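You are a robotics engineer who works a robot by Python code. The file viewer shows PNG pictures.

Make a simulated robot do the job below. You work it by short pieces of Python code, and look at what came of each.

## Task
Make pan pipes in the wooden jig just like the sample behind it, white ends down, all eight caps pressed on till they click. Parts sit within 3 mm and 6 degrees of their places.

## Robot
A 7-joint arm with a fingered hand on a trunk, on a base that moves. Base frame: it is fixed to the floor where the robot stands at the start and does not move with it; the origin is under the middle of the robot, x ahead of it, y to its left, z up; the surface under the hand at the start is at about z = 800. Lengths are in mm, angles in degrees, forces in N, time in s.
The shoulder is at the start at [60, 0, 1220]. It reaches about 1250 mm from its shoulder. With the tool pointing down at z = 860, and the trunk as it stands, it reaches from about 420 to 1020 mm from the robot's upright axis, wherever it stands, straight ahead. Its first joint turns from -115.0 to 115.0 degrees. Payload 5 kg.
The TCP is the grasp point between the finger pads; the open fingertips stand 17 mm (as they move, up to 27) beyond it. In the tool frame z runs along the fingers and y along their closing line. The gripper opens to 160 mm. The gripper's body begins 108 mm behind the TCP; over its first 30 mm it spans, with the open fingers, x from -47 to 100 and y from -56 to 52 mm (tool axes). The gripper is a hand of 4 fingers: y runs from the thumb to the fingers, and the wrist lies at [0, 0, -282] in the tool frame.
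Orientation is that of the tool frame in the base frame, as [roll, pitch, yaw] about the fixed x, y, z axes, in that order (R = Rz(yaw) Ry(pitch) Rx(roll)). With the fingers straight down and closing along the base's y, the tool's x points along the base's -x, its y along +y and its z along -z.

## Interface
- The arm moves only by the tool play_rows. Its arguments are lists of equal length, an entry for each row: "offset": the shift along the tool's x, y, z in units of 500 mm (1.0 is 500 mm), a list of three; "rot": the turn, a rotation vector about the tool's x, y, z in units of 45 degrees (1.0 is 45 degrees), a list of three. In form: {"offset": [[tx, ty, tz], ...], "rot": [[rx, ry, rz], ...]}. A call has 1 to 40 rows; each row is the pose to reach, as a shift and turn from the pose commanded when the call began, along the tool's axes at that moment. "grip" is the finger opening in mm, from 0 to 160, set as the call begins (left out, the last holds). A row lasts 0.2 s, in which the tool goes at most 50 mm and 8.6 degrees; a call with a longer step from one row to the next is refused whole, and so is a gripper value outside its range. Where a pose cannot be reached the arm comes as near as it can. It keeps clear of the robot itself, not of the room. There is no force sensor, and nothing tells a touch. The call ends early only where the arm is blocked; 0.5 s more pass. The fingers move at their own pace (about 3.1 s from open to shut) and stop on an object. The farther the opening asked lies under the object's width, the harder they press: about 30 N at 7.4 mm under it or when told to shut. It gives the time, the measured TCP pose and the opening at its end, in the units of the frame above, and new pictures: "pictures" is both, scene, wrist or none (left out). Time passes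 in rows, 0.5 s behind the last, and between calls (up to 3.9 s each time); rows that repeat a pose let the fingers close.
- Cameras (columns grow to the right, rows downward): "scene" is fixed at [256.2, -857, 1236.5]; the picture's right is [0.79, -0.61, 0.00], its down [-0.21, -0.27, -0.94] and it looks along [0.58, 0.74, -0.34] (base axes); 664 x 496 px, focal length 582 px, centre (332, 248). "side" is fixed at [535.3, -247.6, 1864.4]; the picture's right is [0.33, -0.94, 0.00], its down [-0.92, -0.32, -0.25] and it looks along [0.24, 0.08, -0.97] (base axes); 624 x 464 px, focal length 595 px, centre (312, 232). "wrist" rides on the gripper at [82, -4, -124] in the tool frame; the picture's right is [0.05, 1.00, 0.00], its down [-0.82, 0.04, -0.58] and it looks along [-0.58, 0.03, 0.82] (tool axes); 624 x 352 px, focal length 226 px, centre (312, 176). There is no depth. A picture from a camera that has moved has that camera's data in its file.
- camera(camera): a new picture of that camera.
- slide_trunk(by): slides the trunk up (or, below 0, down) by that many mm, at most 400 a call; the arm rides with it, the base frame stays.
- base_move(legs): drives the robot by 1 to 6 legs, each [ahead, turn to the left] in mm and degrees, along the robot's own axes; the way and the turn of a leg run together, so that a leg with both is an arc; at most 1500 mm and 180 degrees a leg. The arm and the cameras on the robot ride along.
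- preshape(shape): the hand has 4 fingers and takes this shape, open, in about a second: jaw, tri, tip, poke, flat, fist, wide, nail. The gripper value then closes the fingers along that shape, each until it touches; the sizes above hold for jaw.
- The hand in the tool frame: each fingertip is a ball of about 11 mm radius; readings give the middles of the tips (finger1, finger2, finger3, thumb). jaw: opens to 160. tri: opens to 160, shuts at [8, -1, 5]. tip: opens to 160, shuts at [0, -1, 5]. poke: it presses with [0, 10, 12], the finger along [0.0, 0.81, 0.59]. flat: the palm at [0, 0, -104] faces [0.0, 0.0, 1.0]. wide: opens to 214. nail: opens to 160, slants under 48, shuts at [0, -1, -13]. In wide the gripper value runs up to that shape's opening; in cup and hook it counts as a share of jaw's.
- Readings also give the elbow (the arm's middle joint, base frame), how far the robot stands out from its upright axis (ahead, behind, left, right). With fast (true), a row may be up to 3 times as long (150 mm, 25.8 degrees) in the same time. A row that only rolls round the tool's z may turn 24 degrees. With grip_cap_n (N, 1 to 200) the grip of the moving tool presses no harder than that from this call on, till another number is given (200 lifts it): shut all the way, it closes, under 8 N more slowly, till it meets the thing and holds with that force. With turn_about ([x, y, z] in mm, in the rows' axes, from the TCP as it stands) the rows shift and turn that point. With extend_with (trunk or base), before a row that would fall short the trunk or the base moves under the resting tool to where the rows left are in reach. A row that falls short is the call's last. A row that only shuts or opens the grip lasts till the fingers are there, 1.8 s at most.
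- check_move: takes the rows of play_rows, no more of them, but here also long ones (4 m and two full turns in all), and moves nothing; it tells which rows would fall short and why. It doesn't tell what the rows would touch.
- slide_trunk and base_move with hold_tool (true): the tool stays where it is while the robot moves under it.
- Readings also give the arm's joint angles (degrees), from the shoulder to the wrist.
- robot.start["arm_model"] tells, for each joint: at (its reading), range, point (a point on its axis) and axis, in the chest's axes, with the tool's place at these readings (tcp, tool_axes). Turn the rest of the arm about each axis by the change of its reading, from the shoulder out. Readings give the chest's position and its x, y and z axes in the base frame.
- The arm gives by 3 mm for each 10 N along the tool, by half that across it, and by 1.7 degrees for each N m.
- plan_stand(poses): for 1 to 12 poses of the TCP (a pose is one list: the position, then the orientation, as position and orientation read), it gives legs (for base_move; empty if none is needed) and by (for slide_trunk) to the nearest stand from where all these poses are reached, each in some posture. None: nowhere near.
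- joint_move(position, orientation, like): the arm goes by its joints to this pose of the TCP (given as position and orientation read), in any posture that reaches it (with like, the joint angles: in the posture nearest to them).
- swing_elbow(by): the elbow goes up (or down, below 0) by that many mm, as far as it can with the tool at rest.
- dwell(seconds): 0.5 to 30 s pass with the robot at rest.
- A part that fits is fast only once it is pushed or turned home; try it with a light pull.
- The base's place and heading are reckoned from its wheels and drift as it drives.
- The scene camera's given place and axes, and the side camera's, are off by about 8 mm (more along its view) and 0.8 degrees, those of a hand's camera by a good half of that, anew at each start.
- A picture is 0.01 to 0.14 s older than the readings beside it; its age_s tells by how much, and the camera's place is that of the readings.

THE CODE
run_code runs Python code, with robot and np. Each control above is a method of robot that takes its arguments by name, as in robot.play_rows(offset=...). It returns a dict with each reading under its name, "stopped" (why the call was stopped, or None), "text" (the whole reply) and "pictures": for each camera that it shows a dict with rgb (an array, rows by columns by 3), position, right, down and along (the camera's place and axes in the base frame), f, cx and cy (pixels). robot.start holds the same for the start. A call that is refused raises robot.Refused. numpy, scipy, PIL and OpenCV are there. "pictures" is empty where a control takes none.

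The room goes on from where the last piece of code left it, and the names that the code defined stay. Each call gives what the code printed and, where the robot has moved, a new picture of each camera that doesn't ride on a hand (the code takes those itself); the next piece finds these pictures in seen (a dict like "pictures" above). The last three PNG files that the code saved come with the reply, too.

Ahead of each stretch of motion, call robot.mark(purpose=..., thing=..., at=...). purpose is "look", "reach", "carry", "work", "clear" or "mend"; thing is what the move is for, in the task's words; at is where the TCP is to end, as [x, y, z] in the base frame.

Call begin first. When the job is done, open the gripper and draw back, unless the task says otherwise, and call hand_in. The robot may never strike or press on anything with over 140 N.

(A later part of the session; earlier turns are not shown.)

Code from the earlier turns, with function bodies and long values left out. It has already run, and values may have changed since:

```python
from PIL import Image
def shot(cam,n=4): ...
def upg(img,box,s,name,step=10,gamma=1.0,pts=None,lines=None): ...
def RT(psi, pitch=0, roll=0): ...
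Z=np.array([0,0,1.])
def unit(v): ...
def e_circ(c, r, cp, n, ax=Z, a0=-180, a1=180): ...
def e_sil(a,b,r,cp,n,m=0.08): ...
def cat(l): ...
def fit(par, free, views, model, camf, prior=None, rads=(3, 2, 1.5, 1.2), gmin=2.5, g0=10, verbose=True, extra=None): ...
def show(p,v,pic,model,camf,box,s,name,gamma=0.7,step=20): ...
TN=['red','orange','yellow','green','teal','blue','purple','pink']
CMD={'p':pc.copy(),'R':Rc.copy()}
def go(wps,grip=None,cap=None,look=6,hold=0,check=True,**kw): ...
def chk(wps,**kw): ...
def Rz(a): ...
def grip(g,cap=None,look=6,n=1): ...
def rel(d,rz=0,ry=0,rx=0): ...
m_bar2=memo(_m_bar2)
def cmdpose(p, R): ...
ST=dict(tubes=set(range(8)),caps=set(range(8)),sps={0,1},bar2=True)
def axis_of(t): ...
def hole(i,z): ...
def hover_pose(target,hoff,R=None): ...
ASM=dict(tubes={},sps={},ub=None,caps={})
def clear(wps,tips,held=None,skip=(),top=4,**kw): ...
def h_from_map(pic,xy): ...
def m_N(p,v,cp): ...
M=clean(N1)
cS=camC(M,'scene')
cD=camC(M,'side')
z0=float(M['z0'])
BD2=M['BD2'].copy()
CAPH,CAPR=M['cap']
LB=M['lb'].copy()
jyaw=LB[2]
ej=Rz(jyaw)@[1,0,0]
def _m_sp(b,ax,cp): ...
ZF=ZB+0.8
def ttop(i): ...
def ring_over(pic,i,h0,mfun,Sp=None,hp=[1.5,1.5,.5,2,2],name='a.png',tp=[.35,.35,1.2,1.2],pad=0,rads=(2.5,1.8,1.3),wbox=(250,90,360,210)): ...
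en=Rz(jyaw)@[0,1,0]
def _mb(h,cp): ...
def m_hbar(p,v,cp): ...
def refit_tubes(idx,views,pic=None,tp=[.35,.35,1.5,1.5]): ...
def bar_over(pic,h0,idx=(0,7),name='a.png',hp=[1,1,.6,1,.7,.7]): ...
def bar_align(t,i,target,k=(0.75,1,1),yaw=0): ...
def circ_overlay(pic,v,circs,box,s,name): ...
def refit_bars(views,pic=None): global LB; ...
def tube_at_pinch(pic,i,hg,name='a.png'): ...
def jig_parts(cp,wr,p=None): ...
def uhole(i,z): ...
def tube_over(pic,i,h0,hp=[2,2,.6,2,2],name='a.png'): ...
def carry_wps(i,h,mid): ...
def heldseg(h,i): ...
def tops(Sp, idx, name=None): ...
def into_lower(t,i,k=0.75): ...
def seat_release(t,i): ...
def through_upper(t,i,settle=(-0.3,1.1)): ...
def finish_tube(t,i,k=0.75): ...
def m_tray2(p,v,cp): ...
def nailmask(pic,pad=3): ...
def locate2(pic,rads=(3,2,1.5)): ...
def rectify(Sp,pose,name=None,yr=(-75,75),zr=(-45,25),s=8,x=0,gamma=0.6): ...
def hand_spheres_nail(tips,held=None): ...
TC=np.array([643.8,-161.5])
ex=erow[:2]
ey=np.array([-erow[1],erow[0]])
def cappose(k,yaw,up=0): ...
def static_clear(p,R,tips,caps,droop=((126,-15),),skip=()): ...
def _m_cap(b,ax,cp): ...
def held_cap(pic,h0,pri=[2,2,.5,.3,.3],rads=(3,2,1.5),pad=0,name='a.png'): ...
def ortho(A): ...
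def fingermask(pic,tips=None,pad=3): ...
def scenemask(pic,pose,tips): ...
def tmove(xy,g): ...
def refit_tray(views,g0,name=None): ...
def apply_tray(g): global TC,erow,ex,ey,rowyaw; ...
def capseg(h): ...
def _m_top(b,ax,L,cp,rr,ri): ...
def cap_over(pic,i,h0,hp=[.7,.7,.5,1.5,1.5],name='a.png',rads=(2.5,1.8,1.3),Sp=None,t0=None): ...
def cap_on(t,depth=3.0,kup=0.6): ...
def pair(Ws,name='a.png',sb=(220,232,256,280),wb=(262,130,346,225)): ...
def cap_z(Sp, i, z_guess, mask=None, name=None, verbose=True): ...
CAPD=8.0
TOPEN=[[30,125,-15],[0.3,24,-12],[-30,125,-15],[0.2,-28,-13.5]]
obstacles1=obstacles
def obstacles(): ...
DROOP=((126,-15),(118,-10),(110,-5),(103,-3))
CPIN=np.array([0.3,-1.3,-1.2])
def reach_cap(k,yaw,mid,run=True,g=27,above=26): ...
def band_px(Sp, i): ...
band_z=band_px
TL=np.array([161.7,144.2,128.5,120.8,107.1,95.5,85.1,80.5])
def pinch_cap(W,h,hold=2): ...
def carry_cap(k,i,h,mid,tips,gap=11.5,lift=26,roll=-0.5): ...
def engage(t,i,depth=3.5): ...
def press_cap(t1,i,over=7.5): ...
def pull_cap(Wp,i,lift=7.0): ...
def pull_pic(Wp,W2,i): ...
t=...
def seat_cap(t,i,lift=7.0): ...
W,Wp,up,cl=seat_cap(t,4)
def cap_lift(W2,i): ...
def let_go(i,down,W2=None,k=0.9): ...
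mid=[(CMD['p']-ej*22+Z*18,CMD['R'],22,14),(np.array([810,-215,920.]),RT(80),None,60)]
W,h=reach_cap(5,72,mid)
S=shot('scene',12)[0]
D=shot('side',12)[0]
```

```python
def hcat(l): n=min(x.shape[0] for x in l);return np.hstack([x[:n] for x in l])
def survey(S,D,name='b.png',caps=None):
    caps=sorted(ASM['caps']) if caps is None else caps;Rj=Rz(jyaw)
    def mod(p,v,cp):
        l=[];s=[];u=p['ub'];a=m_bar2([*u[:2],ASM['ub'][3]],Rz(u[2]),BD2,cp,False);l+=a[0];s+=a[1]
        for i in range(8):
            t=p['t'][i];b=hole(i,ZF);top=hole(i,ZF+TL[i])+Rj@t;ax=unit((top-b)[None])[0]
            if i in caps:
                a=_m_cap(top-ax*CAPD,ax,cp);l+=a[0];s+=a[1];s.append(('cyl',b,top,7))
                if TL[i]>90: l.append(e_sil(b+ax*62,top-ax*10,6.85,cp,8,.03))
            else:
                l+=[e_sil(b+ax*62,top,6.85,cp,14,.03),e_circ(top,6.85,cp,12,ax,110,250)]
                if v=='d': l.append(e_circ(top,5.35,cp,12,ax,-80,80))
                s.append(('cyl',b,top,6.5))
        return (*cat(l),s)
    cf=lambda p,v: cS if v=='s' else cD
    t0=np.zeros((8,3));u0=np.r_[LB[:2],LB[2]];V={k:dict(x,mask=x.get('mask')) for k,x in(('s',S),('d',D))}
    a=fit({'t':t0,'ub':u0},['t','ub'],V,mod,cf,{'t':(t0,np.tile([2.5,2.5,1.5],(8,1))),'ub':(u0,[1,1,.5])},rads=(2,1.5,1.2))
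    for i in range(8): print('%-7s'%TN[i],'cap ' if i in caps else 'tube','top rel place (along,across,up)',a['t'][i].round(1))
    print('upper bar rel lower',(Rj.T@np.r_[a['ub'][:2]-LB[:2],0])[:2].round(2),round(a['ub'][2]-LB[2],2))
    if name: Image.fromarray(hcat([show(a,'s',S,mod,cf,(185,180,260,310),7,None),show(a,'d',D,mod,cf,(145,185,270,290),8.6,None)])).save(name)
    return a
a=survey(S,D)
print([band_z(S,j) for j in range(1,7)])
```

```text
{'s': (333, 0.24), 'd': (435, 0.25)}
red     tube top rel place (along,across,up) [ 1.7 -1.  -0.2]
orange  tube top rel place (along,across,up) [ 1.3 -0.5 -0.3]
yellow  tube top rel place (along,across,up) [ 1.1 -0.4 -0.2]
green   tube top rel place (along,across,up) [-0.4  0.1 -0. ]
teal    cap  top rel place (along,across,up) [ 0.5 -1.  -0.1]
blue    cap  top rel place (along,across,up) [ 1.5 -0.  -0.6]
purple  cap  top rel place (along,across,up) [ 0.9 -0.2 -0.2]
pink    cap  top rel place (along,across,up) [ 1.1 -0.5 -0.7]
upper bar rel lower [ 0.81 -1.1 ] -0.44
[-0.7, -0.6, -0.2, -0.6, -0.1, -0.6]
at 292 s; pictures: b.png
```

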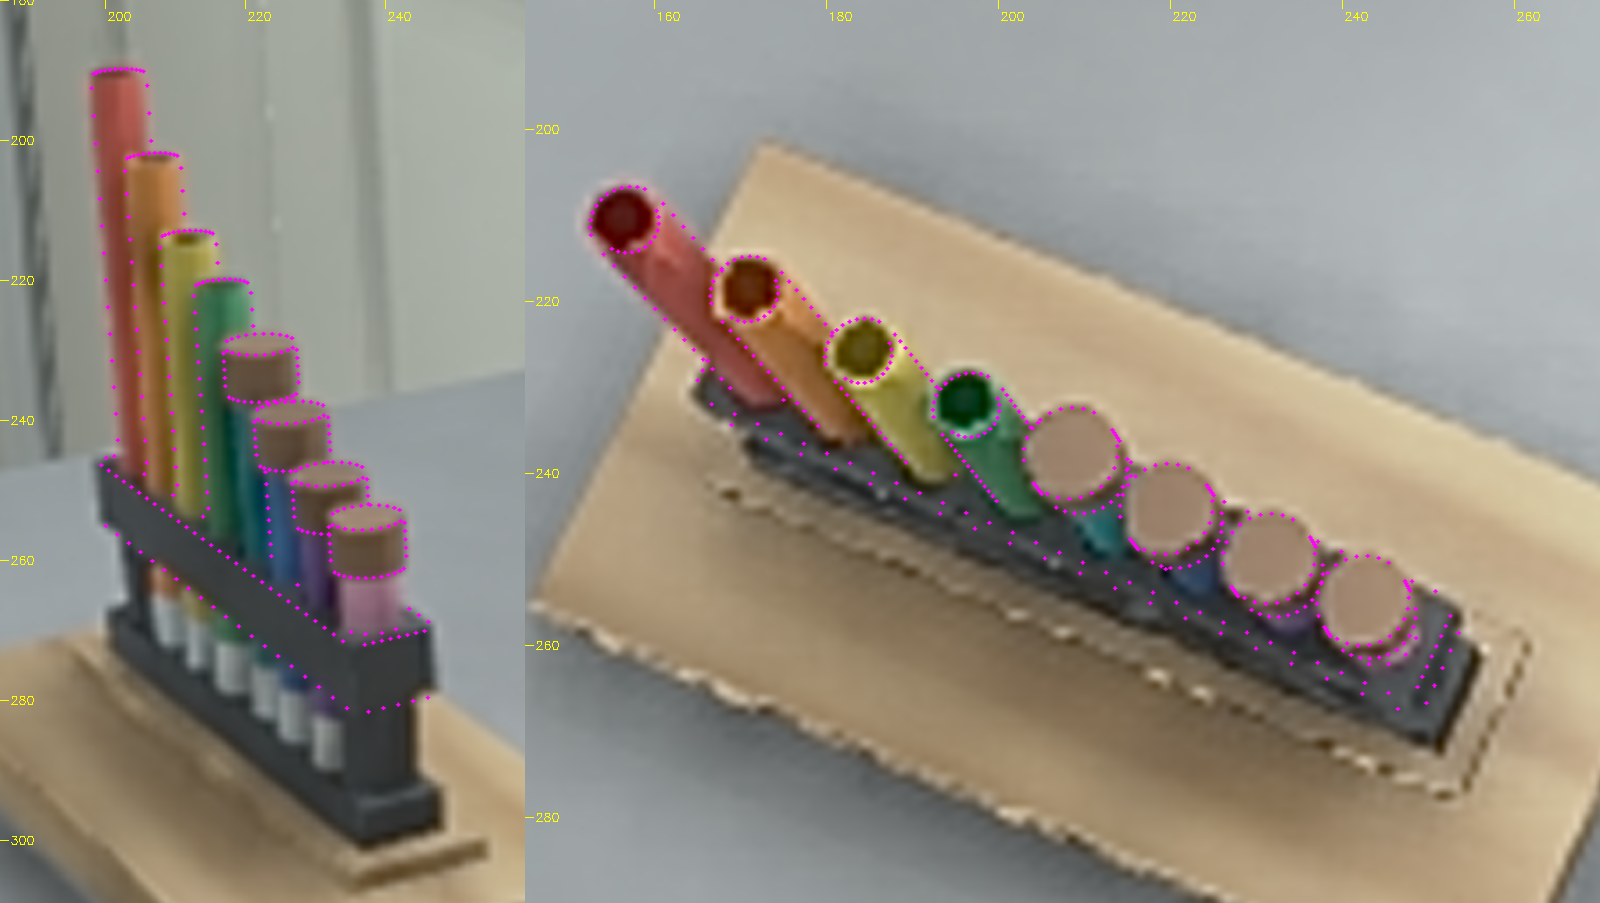

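```python
W,h=pinch_cap(W,h)
if 11.5<W['r']['finger_gap']<17.5:
    W,t=carry_cap(5,3,h,[(np.array([925,-335,890.]),RT(75),None,40)],W['r']['fingertips'])
```

```text
rows 3 t=293.3 gap=15.6 stopped=None | cmd [ 980.6  -390.75  805.8 ] | read-cmd [-1.3   0.65  0.6 ] [-0.01  0.17  0.1 ] | cam-cmd [-0.22  1.55 -1.62] [0.06 0.1  0.16]
  tips [[29.9, 120.6, -11.9], [0.0, 17.3, -12.2], [-29.9, 119.9, -10.6], [0.0, -21.3, -15.3]] q [-2.0, 74.3, 40.6, 66.7, -49.5, 55.6, -153.1] chest [131.2, -105.6, 1221.5]
{'w': (32, 0.16)}
cap in tool [ 0.31 -1.34 -1.57 -0.2   0.47] [0.34 0.13 0.52 0.56 0.76]
rows 19 [('jig green', (2.1, 'held', 19.0)), ('jig yellow', (5.1, 'held', 19.0)), ('jig teal', (18.2, 'held', 18.0)), ('jig orange', (21.4, 'held', 19.0)), ('jig pink', (33.6, 'f3', 12.0))]
rows 19 t=297.5 gap=14.0 stopped=None | cmd [701.73  -8.66 955.4 ] | read-cmd [-0.43  0.86  0.5 ] [0.08 0.04 0.23] | cam-cmd [ 0.67  1.05 -1.31] [-0.01  0.13  0.25]
  tips [[30.1, 108.1, -1.5], [0.0, 15.9, -12.1], [-29.9, 109.9, -2.7], [0.2, -20.7, -13.7]] q [-15.0, 41.4, 48.2, 121.7, -50.0, 40.0, -117.2] chest [131.3, -105.5, 1219.5]
{'w': (31, 0.23)}
cap in tool [ 0.47 -1.37 -2.65 -0.05  0.46] [0.41 0.12 0.61 0.59 0.69]
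{'w': (160, 0.25), 's': (178, 0.27)}
true-cmd [0.14 0.66 0.15 0.09 0.15 0.17] held [-0.14 -1.33 -1.64  0.08  0.63] radii [7.28 6.8 ]
tube top rel hole [ 0.96 -0.19] tube lean [ 0.44 -0.24] | cap bottom rel tube top (along,across,up) [-0.23  0.28 10.38] lean [-0.08  0.12]
at 298 s; pictures: scene, side, b.png, a.png
```

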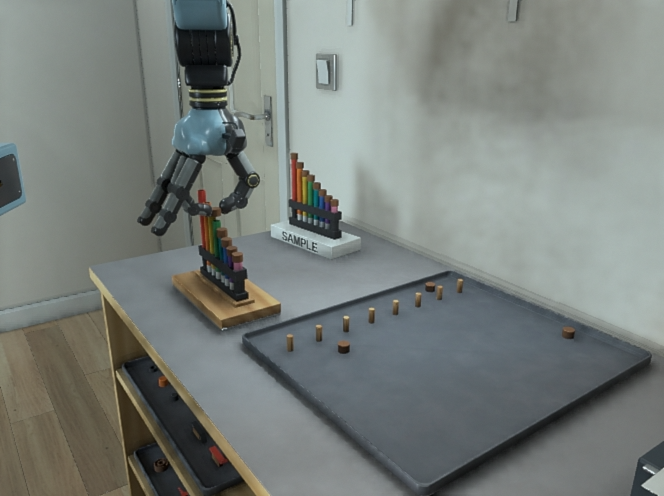

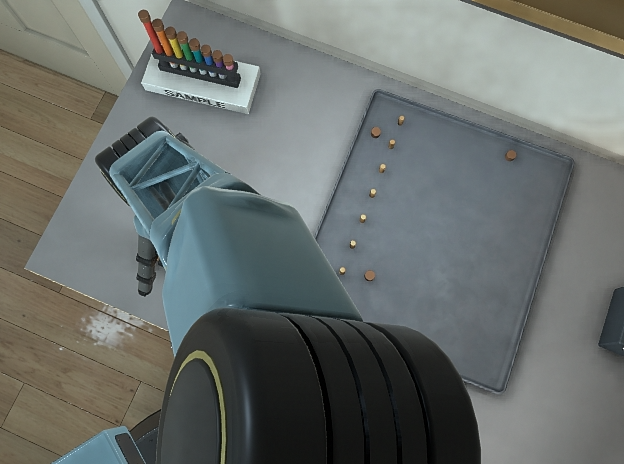

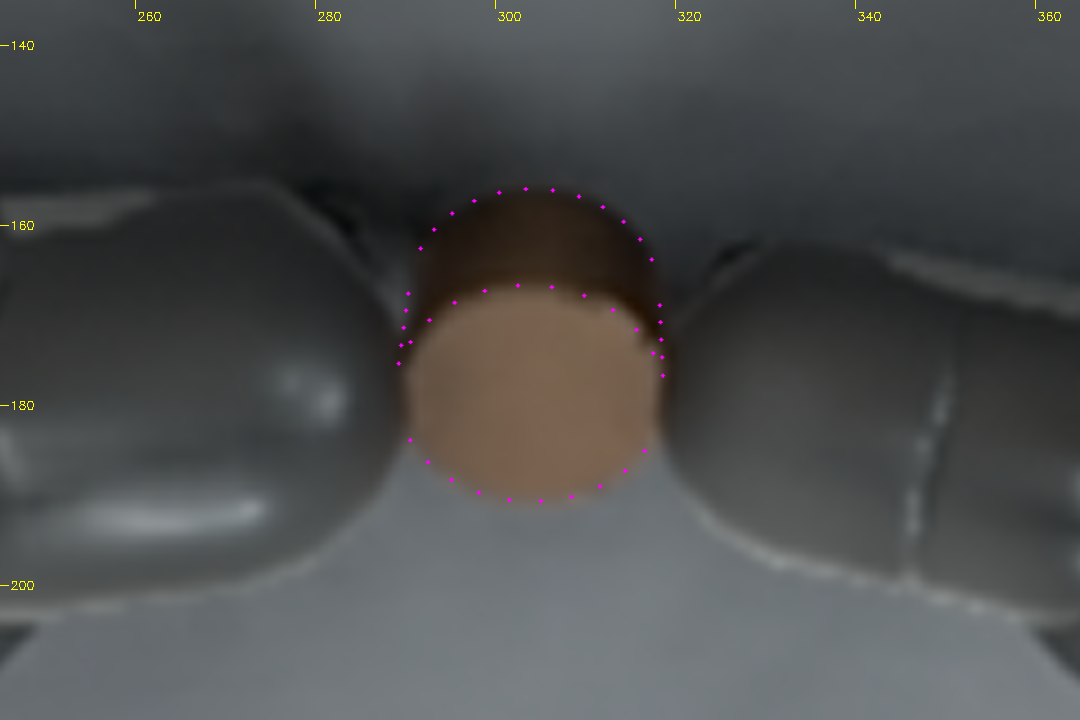

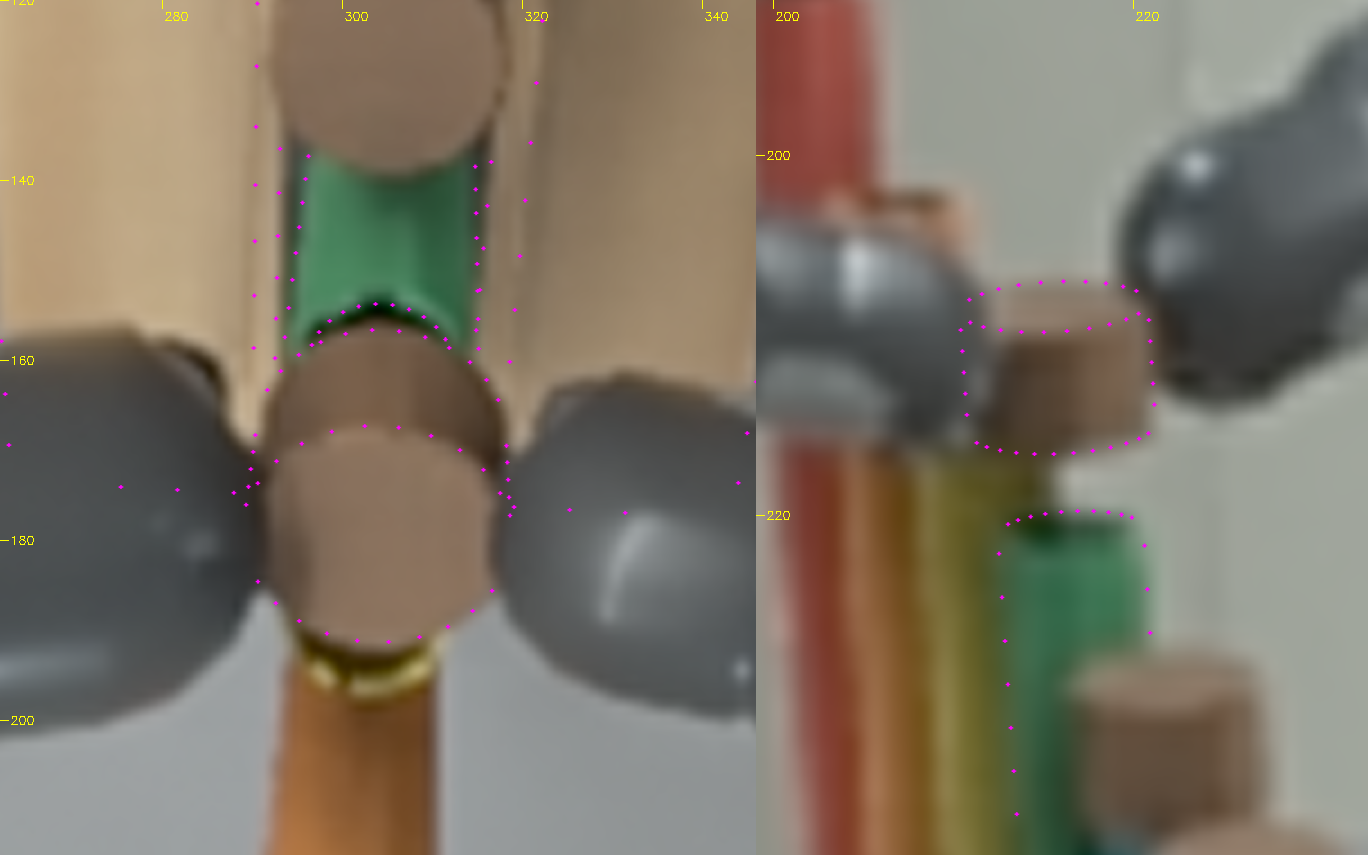

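```python
def press_cap(t1,i,over=8.0):
    dz=t1['b'][2]-(ZF+TL[i]-CAPD);p1=CMD['p']+0.7*np.r_[(hole(i,0)-t1['b'])[:2],0];R1=CMD['R']
    robot.mark(purpose='work',thing='cap on the %s tube'%TN[i],at=(p1-Z*(dz+over)).tolist())
    W=go([(p1-Z*dz*0.7,R1,2.2,0),(p1-Z*(dz+over),R1,2.6)],grip=0,cap=30);W['S']=shot('scene',10)[0]
    defl=W['r']['position'][2]-CMD['p'][2]-1.2;print('arm gives %.1f mm'%defl)
    upg(W['avg'],(262,130,346,225),7,'a.png',gamma=0.7)
    return W
W,Wp,up,cl=seat_cap(t,3,lift=6.0)
```

```text
rows 4 t=298.7 gap=14.0 stopped=None | cmd [702.03  -8.45 941.52] | read-cmd [-0.33  1.15  2.18] [0.19 0.13 0.23] | cam-cmd [ 1.12  3.08 -1.37] [0.1  0.07 0.24]
  tips [[30.1, 108.1, -1.5], [0.0, 15.9, -12.1], [-29.9, 109.9, -2.7], [0.2, -20.7, -13.7]] q [-16.1, 42.5, 46.8, 121.7, -51.4, 38.9, -116.0] chest [131.5, -105.4, 1219.5]
{'w': (138, 0.2), 's': (167, 0.25)}
true-cmd [0.24 1.59 0.59 0.11 0.23 0.15] held [-0.25 -1.23 -1.69  0.27  0.32] radii [7.86 6.96]
tube top rel hole [ 1.91 -0.61] tube lean [ 0.86 -0.37] | cap bottom rel tube top (along,across,up) [ 0.1  0.5 -3. ] lean [-0.28 -0.26]
engaged True
rows 6 t=300.3 gap=13.2 stopped=None | cmd [701.83  -9.85 928.54] | read-cmd [-0.13  0.65  5.96] [0.08 0.04 0.23] | cam-cmd [0.26 2.06 5.04] [ 0.18 -0.08  0.29]
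  tips [[30.0, 100.0, 2.4], [0.3, 14.7, -13.9], [-30.2, 105.1, -0.3], [-0.4, -18.8, -16.1]] q [-16.5, 43.1, 45.9, 121.8, -52.4, 38.0, -115.5] chest [130.8, -105.6, 1219.6]
arm gives 4.8 mm
rows 2 t=301.0 gap=11.7 stopped=None | cmd [701.83  -9.85 934.2 ] | read-cmd [-0.13  1.35  1.7 ] [0.08 0.04 0.23]
  tips [[29.8, 96.8, 3.9], [-0.2, 16.1, -12.4], [-29.5, 105.6, 0.6], [0.2, -18.9, -14.9]] q [-16.5, 42.9, 46.1, 121.8, -52.1, 38.3, -115.6] chest [131.3, -105.6, 1219.3]
rows 4 t=302.3 gap=12.3 stopped=None | cmd [701.83  -9.85 940.2 ] | read-cmd [-1.63  2.45  1.3 ] [ 0.17 -0.07  0.13] | cam-cmd [0.25 2.12 0.71] [0.07 0.1  0.17]
  tips [[30.0, 107.9, -1.7], [0.0, 16.8, -12.3], [-30.1, 112.9, -4.8], [-0.5, -21.3, -12.3]] q [-16.1, 42.4, 46.6, 121.9, -51.6, 38.6, -115.9] chest [131.4, -105.4, 1219.5]
bands rose [0.1, -0.1, 2.0, -0.3, 0.0, 0.0]
{'w': (132, 0.2), 's': (168, 0.29)}
true-cmd [-0.43  1.56  0.73  0.1   0.25  0.16] held [-1.52 -1.32 -0.86  0.    0.11] radii [7.85 6.63]
tube top rel hole [0.85 0.29] tube lean [0.41 0.13] | cap bottom rel tube top (along,across,up) [ 0.94  0.27 -5.03] lean [-0.   -0.51]
cap rel hole [1.79 0.55] upper bar [2.01 0.05]
cap up 3.0 band up 2.0
at 302 s; pictures: scene, side, c.png, a.png, b.png
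```

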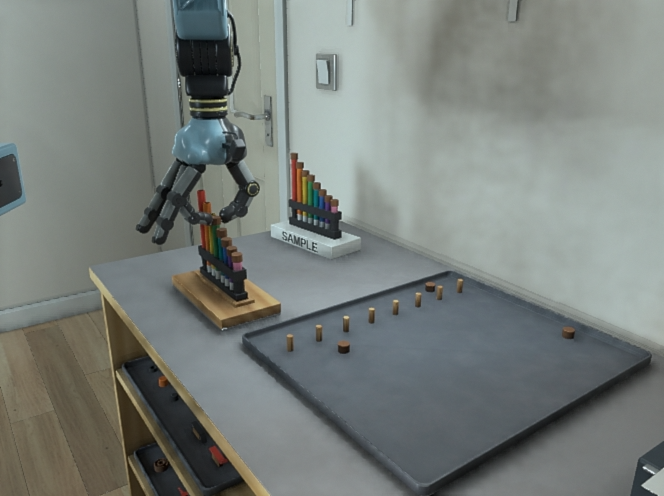

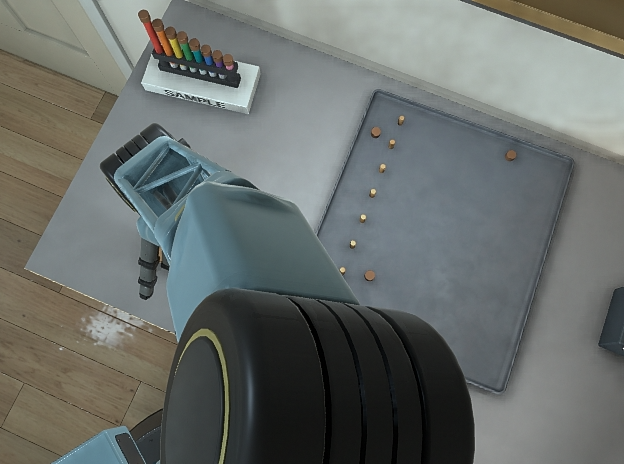

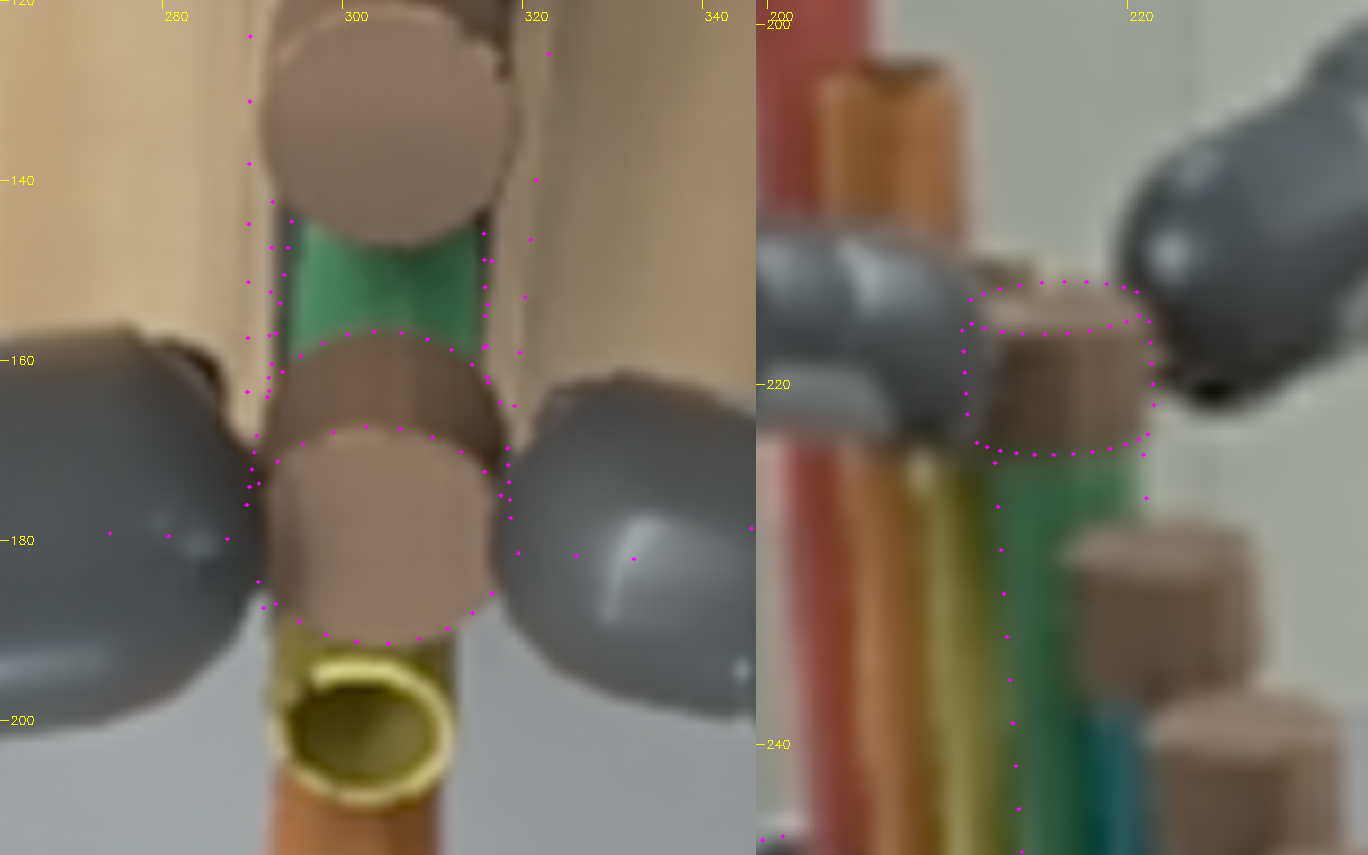

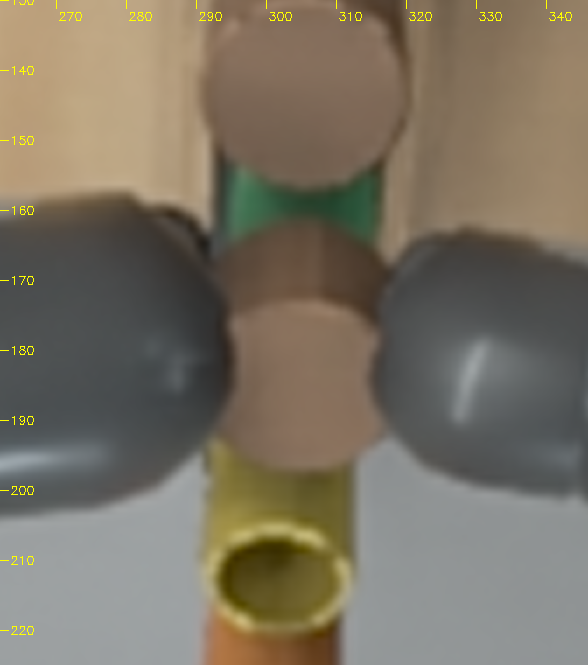

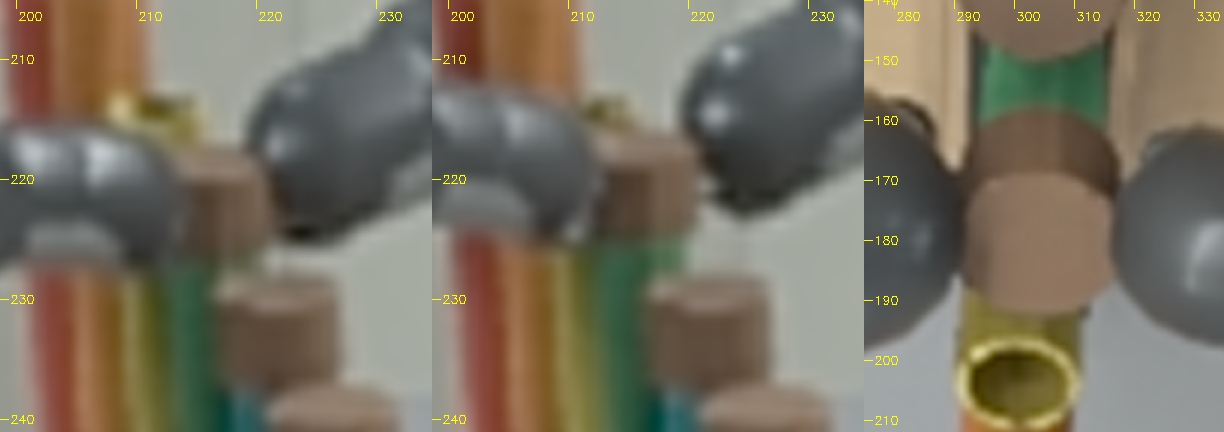

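```python
let_go(3,up+0.3,W,k=0.7)
ASM['ub'][:3]=np.r_[LB[:2]+0.4*ej[:2]-0.5*en[:2],LB[2]]
D=shot('side',10)[0];S=shot('scene',10)[0]
ob=obstacles()
wall=np.array([[1128+0.065*(y+250),y,803] for y in(-600,-100)])
o1=upg(D['avg'],(350,70,600,200),5,None,lines=[cD.proj(np.array(ob[n][:2])) for n in['rim far','rim left']]+[cD.proj(wall)],step=50,gamma=.8)
o2=upg(S['avg'],(410,240,660,380),5,None,lines=[cS.proj(np.array(ob[n][:2])) for n in['rim far','rim left']]+[cS.proj(wall)],step=50,gamma=.8)
Image.fromarray(np.vstack([o1,o2])).save('a.png')
for k,rng in((7,range(-30,60,5)),(4,range(60,90,3))):
    for yaw in rng:
        R=RT(yaw);p=np.r_[M['cxy'][k],z0]-R@CPIN
        print(k,yaw,static_clear(p,R,TOPEN,[j for j in ST['caps'] if j!=k],droop=DROOP))
```

```text
rows 1 t=302.8 gap=12.2 stopped=None | cmd [702.11 -11.12 937.9 ] | read-cmd [-0.41  1.82  0.9 ] [-0.03 -0.05  0.23]
  tips [[29.8, 110.5, -4.7], [0.0, 16.8, -12.3], [-29.6, 114.7, -6.0], [-0.5, -21.3, -12.3]] q [-16.2, 42.7, 46.4, 121.9, -51.8, 38.5, -115.9] chest [131.5, -105.5, 1219.5]
t=304.5 gap=26.5 stopped=None | cmd [702.11 -11.12 937.9 ] | read-cmd [-0.61  1.92  1.1 ] [-0.03 -0.05  0.23]
  tips [[29.6, 122.2, -11.9], [-0.1, 23.9, -12.2], [-29.6, 123.5, -13.4], [-0.1, -27.1, -14.5]] q [-16.2, 42.6, 46.4, 121.9, -51.8, 38.5, -115.9] chest [131.4, -105.5, 1219.5]
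7 -30 [('wall', (-28.4, 'f3')), ('rim far', (-11.1, 'f1'))]
7 -25 [('wall', (-19.3, 'f3')), ('rim far', (-3.9, 'f1'))]
7 -20 [('wall', (-9.6, 'f3')), ('rim far', (3.1, 'f2'))]
7 -15 [('wall', (0.6, 'f3')), ('rim far', (6.2, 'f2'))]
7 -10 [('rim far', (1.8, 'f3')), ('wall', (11.1, 'f3'))]
7 -5 [('rim far', (-6.2, 'f3')), ('wall', (15.7, 'palm'))]
7 0 [('rim far', (-10.8, 'f3')), ('wall', (14.6, 'palm'))]
7 5 [('rim far', (-3.2, 'f3')), ('wall', (12.4, 'palm'))]
7 10 [('rim far', (2.8, 'thumb')), ('wall', (10.3, 'palm'))]
7 15 [('rim far', (-0.1, 'thumb')), ('wall', (8.5, 'palm'))]
7 20 [('rim far', (-2.2, 'thumb')), ('wall', (7.0, 'palm'))]
7 25 [('rim far', (-3.9, 'thumb')), ('wall', (5.7, 'palm'))]
7 30 [('rim far', (-5.1, 'thumb')), ('wall', (4.7, 'palm'))]
7 35 [('rim far', (-6.0, 'thumb')), ('wall', (4.0, 'palm'))]
7 40 [('rim far', (-6.8, 'thumb')), ('wall', (3.6, 'palm'))]
7 45 [('rim far', (-7.4, 'thumb')), ('wall', (0.9, 'thumb'))]
7 50 [('rim far', (-7.8, 'thumb')), ('wall', (-2.7, 'thumb'))]
7 55 [('rim far', (-8.1, 'thumb')), ('wall', (-5.8, 'thumb'))]
4 60 [('rim left', (-8.7, 'f1')), ('peg yellow', (-2.2, 'thumb'))]
4 63 [('rim left', (-3.1, 'f1')), ('peg yellow', (0.4, 'thumb'))]
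4 66 [('rim left', (2.4, 'f1')), ('peg yellow', (3.0, 'thumb'))]
4 69 [('peg yellow', (5.5, 'thumb')), ('rim left', (6.4, 'f2'))]
4 72 [('peg yellow', (8.0, 'thumb')), ('rim left', (8.4, 'f2'))]
4 75 [('rim left', (4.5, 'f3')), ('peg yellow', (10.4, 'thumb'))]
4 78 [('rim left', (-0.2, 'f3')), ('peg pink', (6.7, 'f1'))]
4 81 [('rim left', (-4.9, 'f3')), ('peg pink', (0.7, 'f1'))]
4 84 [('rim left', (-9.4, 'f3')), ('peg pink', (-5.1, 'f1'))]
4 87 [('rim left', (-11.2, 'f3')), ('peg pink', (-10.9, 'f1'))]
at 305 s; pictures: scene, side, a.png
```

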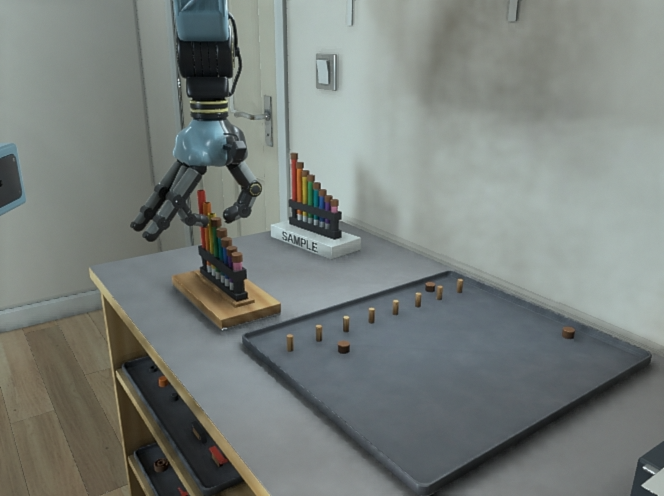

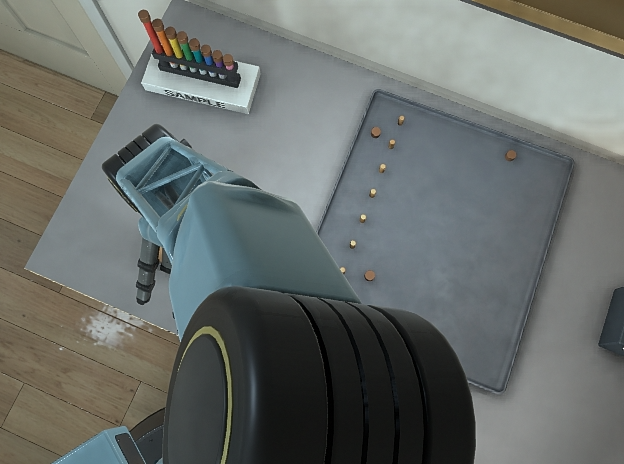

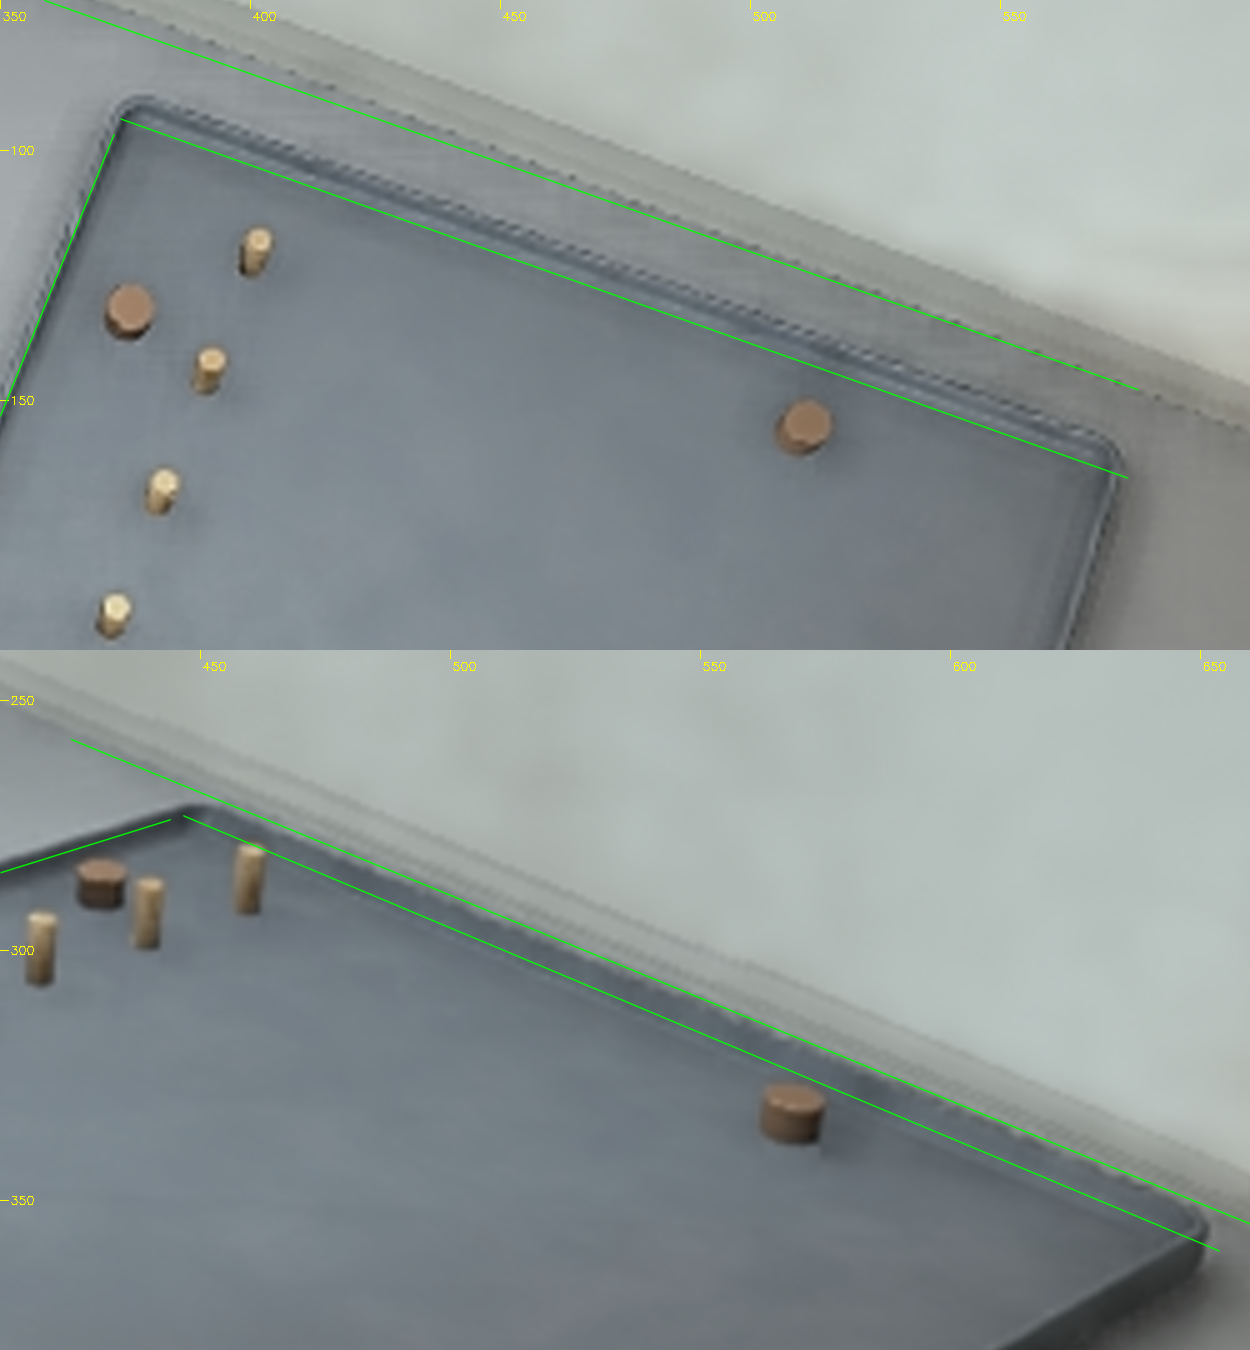

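```python
def obstacles():
    o=obstacles1();o['rim far']=(np.r_[TC+ex*455,z0+6],np.r_[TC+ex*455-ey*400,z0+6],2.5);return o
CPINT=CPIN+[0,0,-CAPH]
def cappose(k,yaw,up=0,pitch=0,roll=0):
    R=RT(yaw,pitch,roll);return cmdpose(np.r_[M['cxy'][k],z0+CAPH+up]-R@CPINT,R)
def reach_cap(k,yaw,mid,run=True,g=27,above=26,pitch=0,roll=0):
    pc,Rc=cappose(k,yaw,0.6,pitch,roll)
    wps=mid+[(pc+Z*above,Rc,None,16),(pc,Rc,9)]
    m=clear(wps,TOPEN,top=5)
    if not run: chk(wps);return wps
    robot.mark(purpose='reach',thing='cap',at=pc.tolist())
    W=go(wps,grip=g,cap=200) if g else go(wps)
    a=locate2(W);hm=h_from_map(W,M['cxy'][k]);print('map',hm)
    h=held_cap(W,hm,pri=[2,2,.5,.2,.2]);print('top off the pinch',captop(h)-CPINT)
    return W,h
def captop(h): return h[:3]+axis_of(h[3:])*[1,1,-1]*CAPH
for yaw in(5,10,15,20):
    R=RT(yaw,-5,-1);p=np.r_[M['cxy'][7],z0+CAPH]-R@CPINT;print(yaw,static_clear(p,R,TOPEN,[1,4],droop=DROOP),'wrist',(p+R@[0,0,-282]).round(0))
mid=[(CMD['p']-ej*24+Z*16,CMD['R'],22,14),(np.array([800,-210,930.]),RT(55,-2),None,60),(np.array([985,-440,865.]),RT(13,-5,-1),None,50)]
wps=reach_cap(7,12,mid,run=False,pitch=-5,roll=-1)
```

```text
5 [('rim far', (4.6, 'f3')), ('wall', (22.0, 'palm'))] wrist [1023. -486. 1086.]
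10 [('rim far', (9.3, 'thumb')), ('wall', (19.7, 'palm'))] wrist [1024. -488. 1086.]
15 [('rim far', (5.6, 'thumb')), ('wall', (17.5, 'palm'))] wrist [1025. -490. 1086.]
20 [('rim far', (2.2, 'thumb')), ('wall', (15.4, 'palm'))] wrist [1026. -491. 1086.]
rows 20 [('jig green', (6.0, 'thumb', 0.0)), ('cap7', (6.5, 'thumb', 20.0)), ('rim far', (8.1, 'thumb', 20.0)), ('jig yellow', (13.6, 'thumb', 0.0)), ('jig teal', (17.1, 'thumb', 0.25))]
20 every row is in reach
fingertips at the last pose, as now bent (base frame): [[992.0, -366.0, 817.0], [1042.0, -455.0, 818.0], [1050.0, -352.0, 824.0], [1052.0, -504.0, 820.0]]
at 305 s; pictures: scene, side
```

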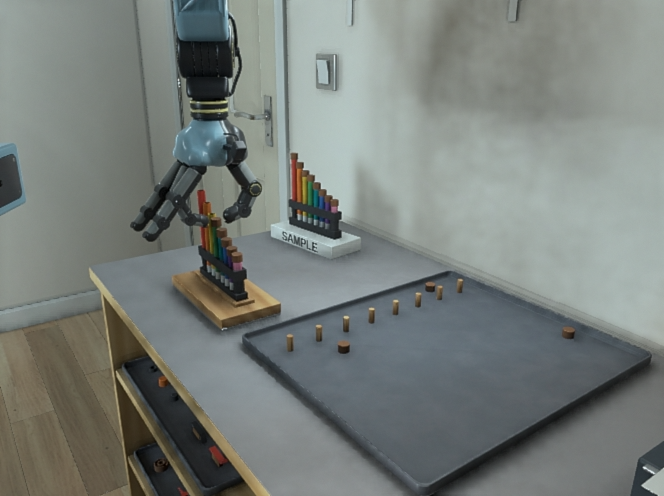

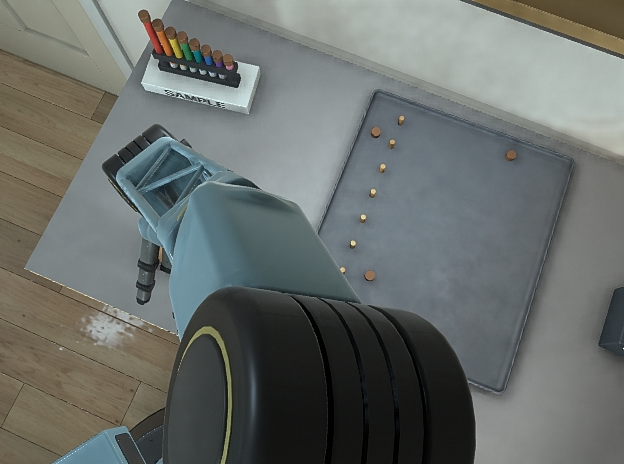

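```python
W,h=reach_cap(7,10,mid,pitch=-5,roll=-1,g=None)
```

```text
rows 20 [('jig green', (6.0, 'thumb', 0.0)), ('cap7', (6.5, 'thumb', 20.0)), ('rim far', (9.6, 'thumb', 20.0)), ('jig yellow', (13.6, 'thumb', 0.0)), ('jig teal', (17.1, 'thumb', 0.25))]
rows 20 t=309.0 gap=26.6 stopped=None | cmd [1048.5  -479.84  805.36] | read-cmd [0.6  1.14 0.24] [0.11 0.04 0.2 ] | cam-cmd [ 0.29  0.37 -1.  ] [0.09 0.11 0.18]
  tips [[29.6, 122.2, -11.9], [-0.1, 23.9, -12.2], [-29.7, 124.3, -14.9], [-0.1, -27.1, -14.5]] q [-6.3, 80.8, 32.4, 43.1, -33.3, 58.7, -110.6] chest [131.4, -105.6, 1219.7]
{'w': (24, 0.36)}
true-cmd [-0.53  1.15  0.4   0.09  0.14  0.  ] [0.36 0.11 0.47 0.12 0.12 0.25]
map [ 1.89 -1.26 -1.04 -4.99  1.  ]
{'w': (41, 0.3)}
cap in tool [ 2.23 -1.28 -1.71 -4.98  1.02] [0.3  0.09 0.42 0.2  0.2 ]
top off the pinch [ 0.9   0.23 -0.47]
at 309 s; pictures: scene, side, a.png
```

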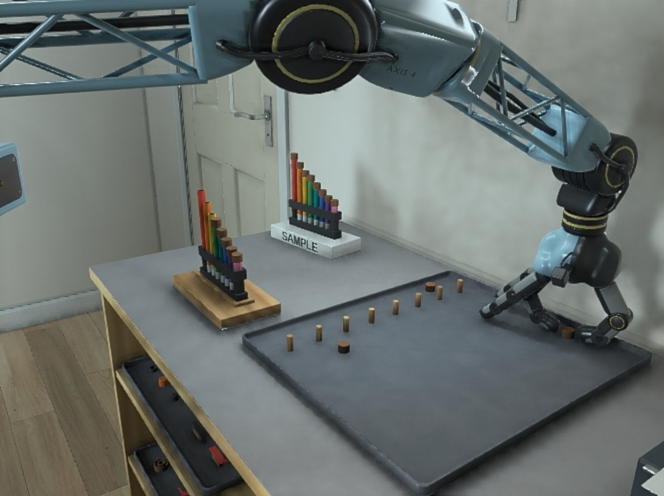

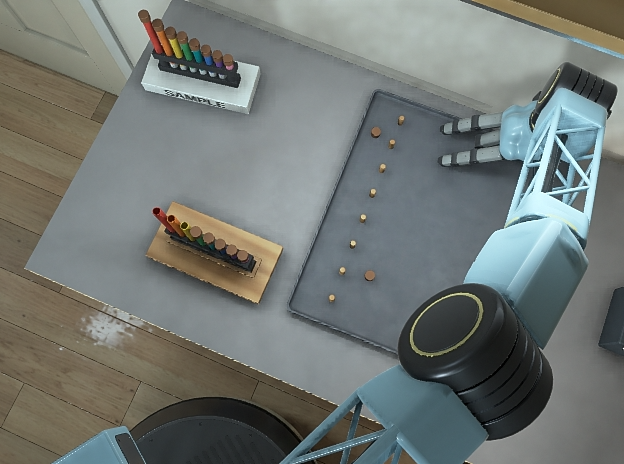

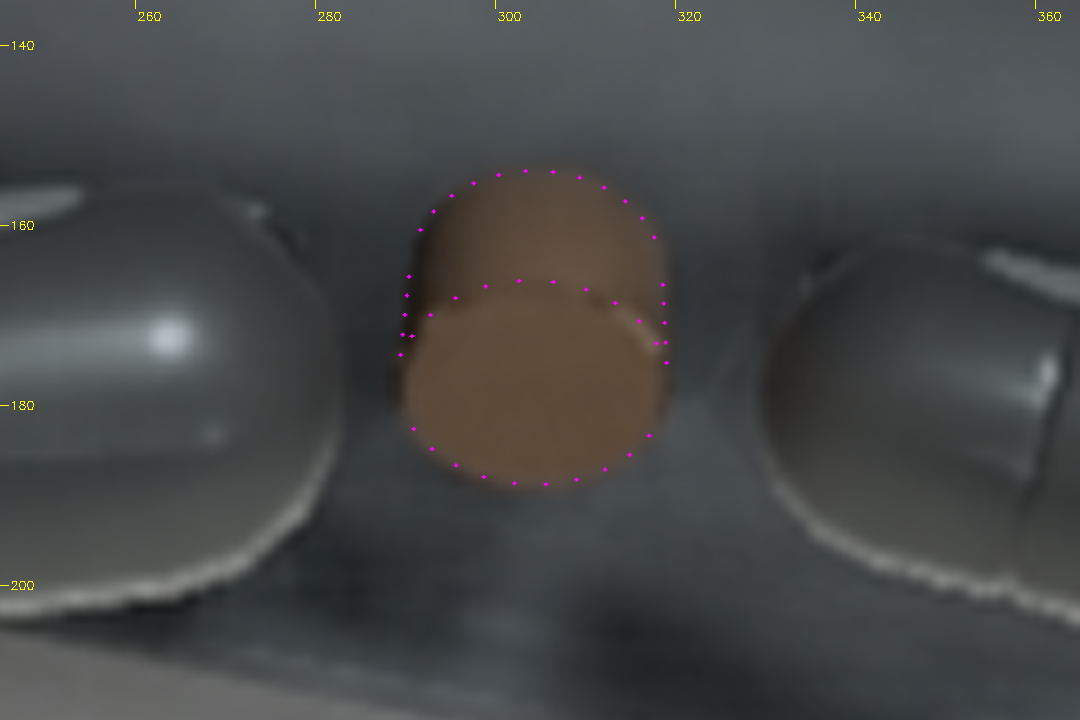

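```python
CPINT=np.array([0.7,-1.3,-13.1])
def pinch_cap(W,h,hold=2):
    d=captop(h)-CPINT;d[1]=(captop(h)[1]+0.9)*0.7;lean=h[3:].copy()
    W=go([rel(d)],grip=0,cap=5,hold=hold);h=h-np.r_[d,0,0]
    h=held_cap(W,h,pri=[1.2,1.2,.7,.7,.7],name='b.png');h[3:]=lean+[0,0.4];return W,h
def carry_cap(k,i,h,mid,tips,gap=12.0,lift=26):
    hn=h.copy();hn[1]-=0.3
    ph,Rh=hover_pose(ttop(i)+Z*gap,hn[:3],RT(jyaw,pitch=h[3],roll=-h[4]));ph=ph+np.array([-1.0,0.5,0])
    print('cap lean at jig',np.degrees(Rh@(axis_of(h[3:])*[1,1,-1]))[:2])
    ST['caps'].discard(k)
    wps=[(CMD['p']+Z*lift,CMD['R'],9,8)]+mid+[(ph-ej*38+Z*10,Rh,None,22),(ph,Rh,16)]
    m=clear(wps,tips,held=capseg(h),top=5)
    if m<-2.5: print('NOT RUN');return None,None
    robot.mark(purpose='carry',thing='cap for the %s tube'%TN[i],at=(ph-Z*(gap+CAPD)).tolist())
    W=go(wps)
    h2=held_cap(W,hn,pri=[1.2,1.2,.6,1,1],name=None);h2[3:]=h[3:]
    t=cap_over(W,i,h2,hp=[.7,.7,.6,.8,.8])
    return W,t
W,h=pinch_cap(W,h)
if 11.5<W['r']['finger_gap']<17.5:
    W,t=carry_cap(7,2,h,[(np.array([975,-425,872.]),RT(14,-5,-1),None,45),(np.array([810,-230,950.]),RT(62,-5,-1),None,60)],W['r']['fingertips'])
```

```text
rows 3 t=310.5 gap=12.9 stopped=None | cmd [1047.98 -480.06  805.75] | read-cmd [-0.78  1.26  1.45] [0.29 0.18 0.22] | cam-cmd [-0.46  0.83 -1.02] [0.21 0.09 0.18]
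  tips [[29.5, 116.4, -6.8], [0.4, 15.3, -12.9], [-29.5, 112.1, -5.0], [0.4, -20.5, -13.8]] q [-6.2, 80.6, 32.5, 43.4, -33.2, 58.7, -110.6] chest [131.3, -105.5, 1219.7]
{'w': (28, 0.31)}
cap in tool [ 1.73 -1.18 -2.02 -5.25  0.9 ] [0.38 0.13 0.55 0.59 0.66]
cap lean at jig [-0.14  0.09]
rows 22 [('jig orange', (3.1, 'held', 22.0)), ('jig yellow', (3.2, 'held', 22.0)), ('rim far', (12.2, 'thumb', 0.0)), ('jig green', (12.9, 'held', 20.75)), ('wall', (20.5, 'palm', 2.0))]
rows 22 t=315.3 gap=12.5 stopped=None | cmd [703.58  11.4  963.92] | read-cmd [-0.88  0.6   1.18] [-0.1  -0.07 -0.09] | cam-cmd [ 0.39  2.66 -0.48] [-0.01  0.07 -0.06]
  tips [[30.5, 101.1, 2.4], [0.4, 15.3, -12.9], [-29.7, 100.5, 1.7], [0.4, -20.5, -13.8]] q [-12.4, 42.5, 51.4, 121.2, -46.8, 38.4, -119.8] chest [130.7, -105.2, 1220.2]
{'w': (29, 0.58)}
cap in tool [ 1.85 -1.48 -2.51 -5.08  0.2 ] [0.37 0.15 0.51 0.73 0.84]
{'w': (141, 0.24), 's': (180, 0.28)}
true-cmd [ 0.16  1.14 -0.2   0.06  0.06 -0.05] held [ 1.19 -1.36 -1.23 -4.32  1.17] radii [7.36 7.01]
tube top rel hole [ 0.38 -0.4 ] tube lean [ 0.15 -0.26] | cap bottom rel tube top (along,across,up) [ 0.58  0.31 10.31] lean [-0.63 -0.18]
at 315 s; pictures: scene, side, b.png, a.png
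```

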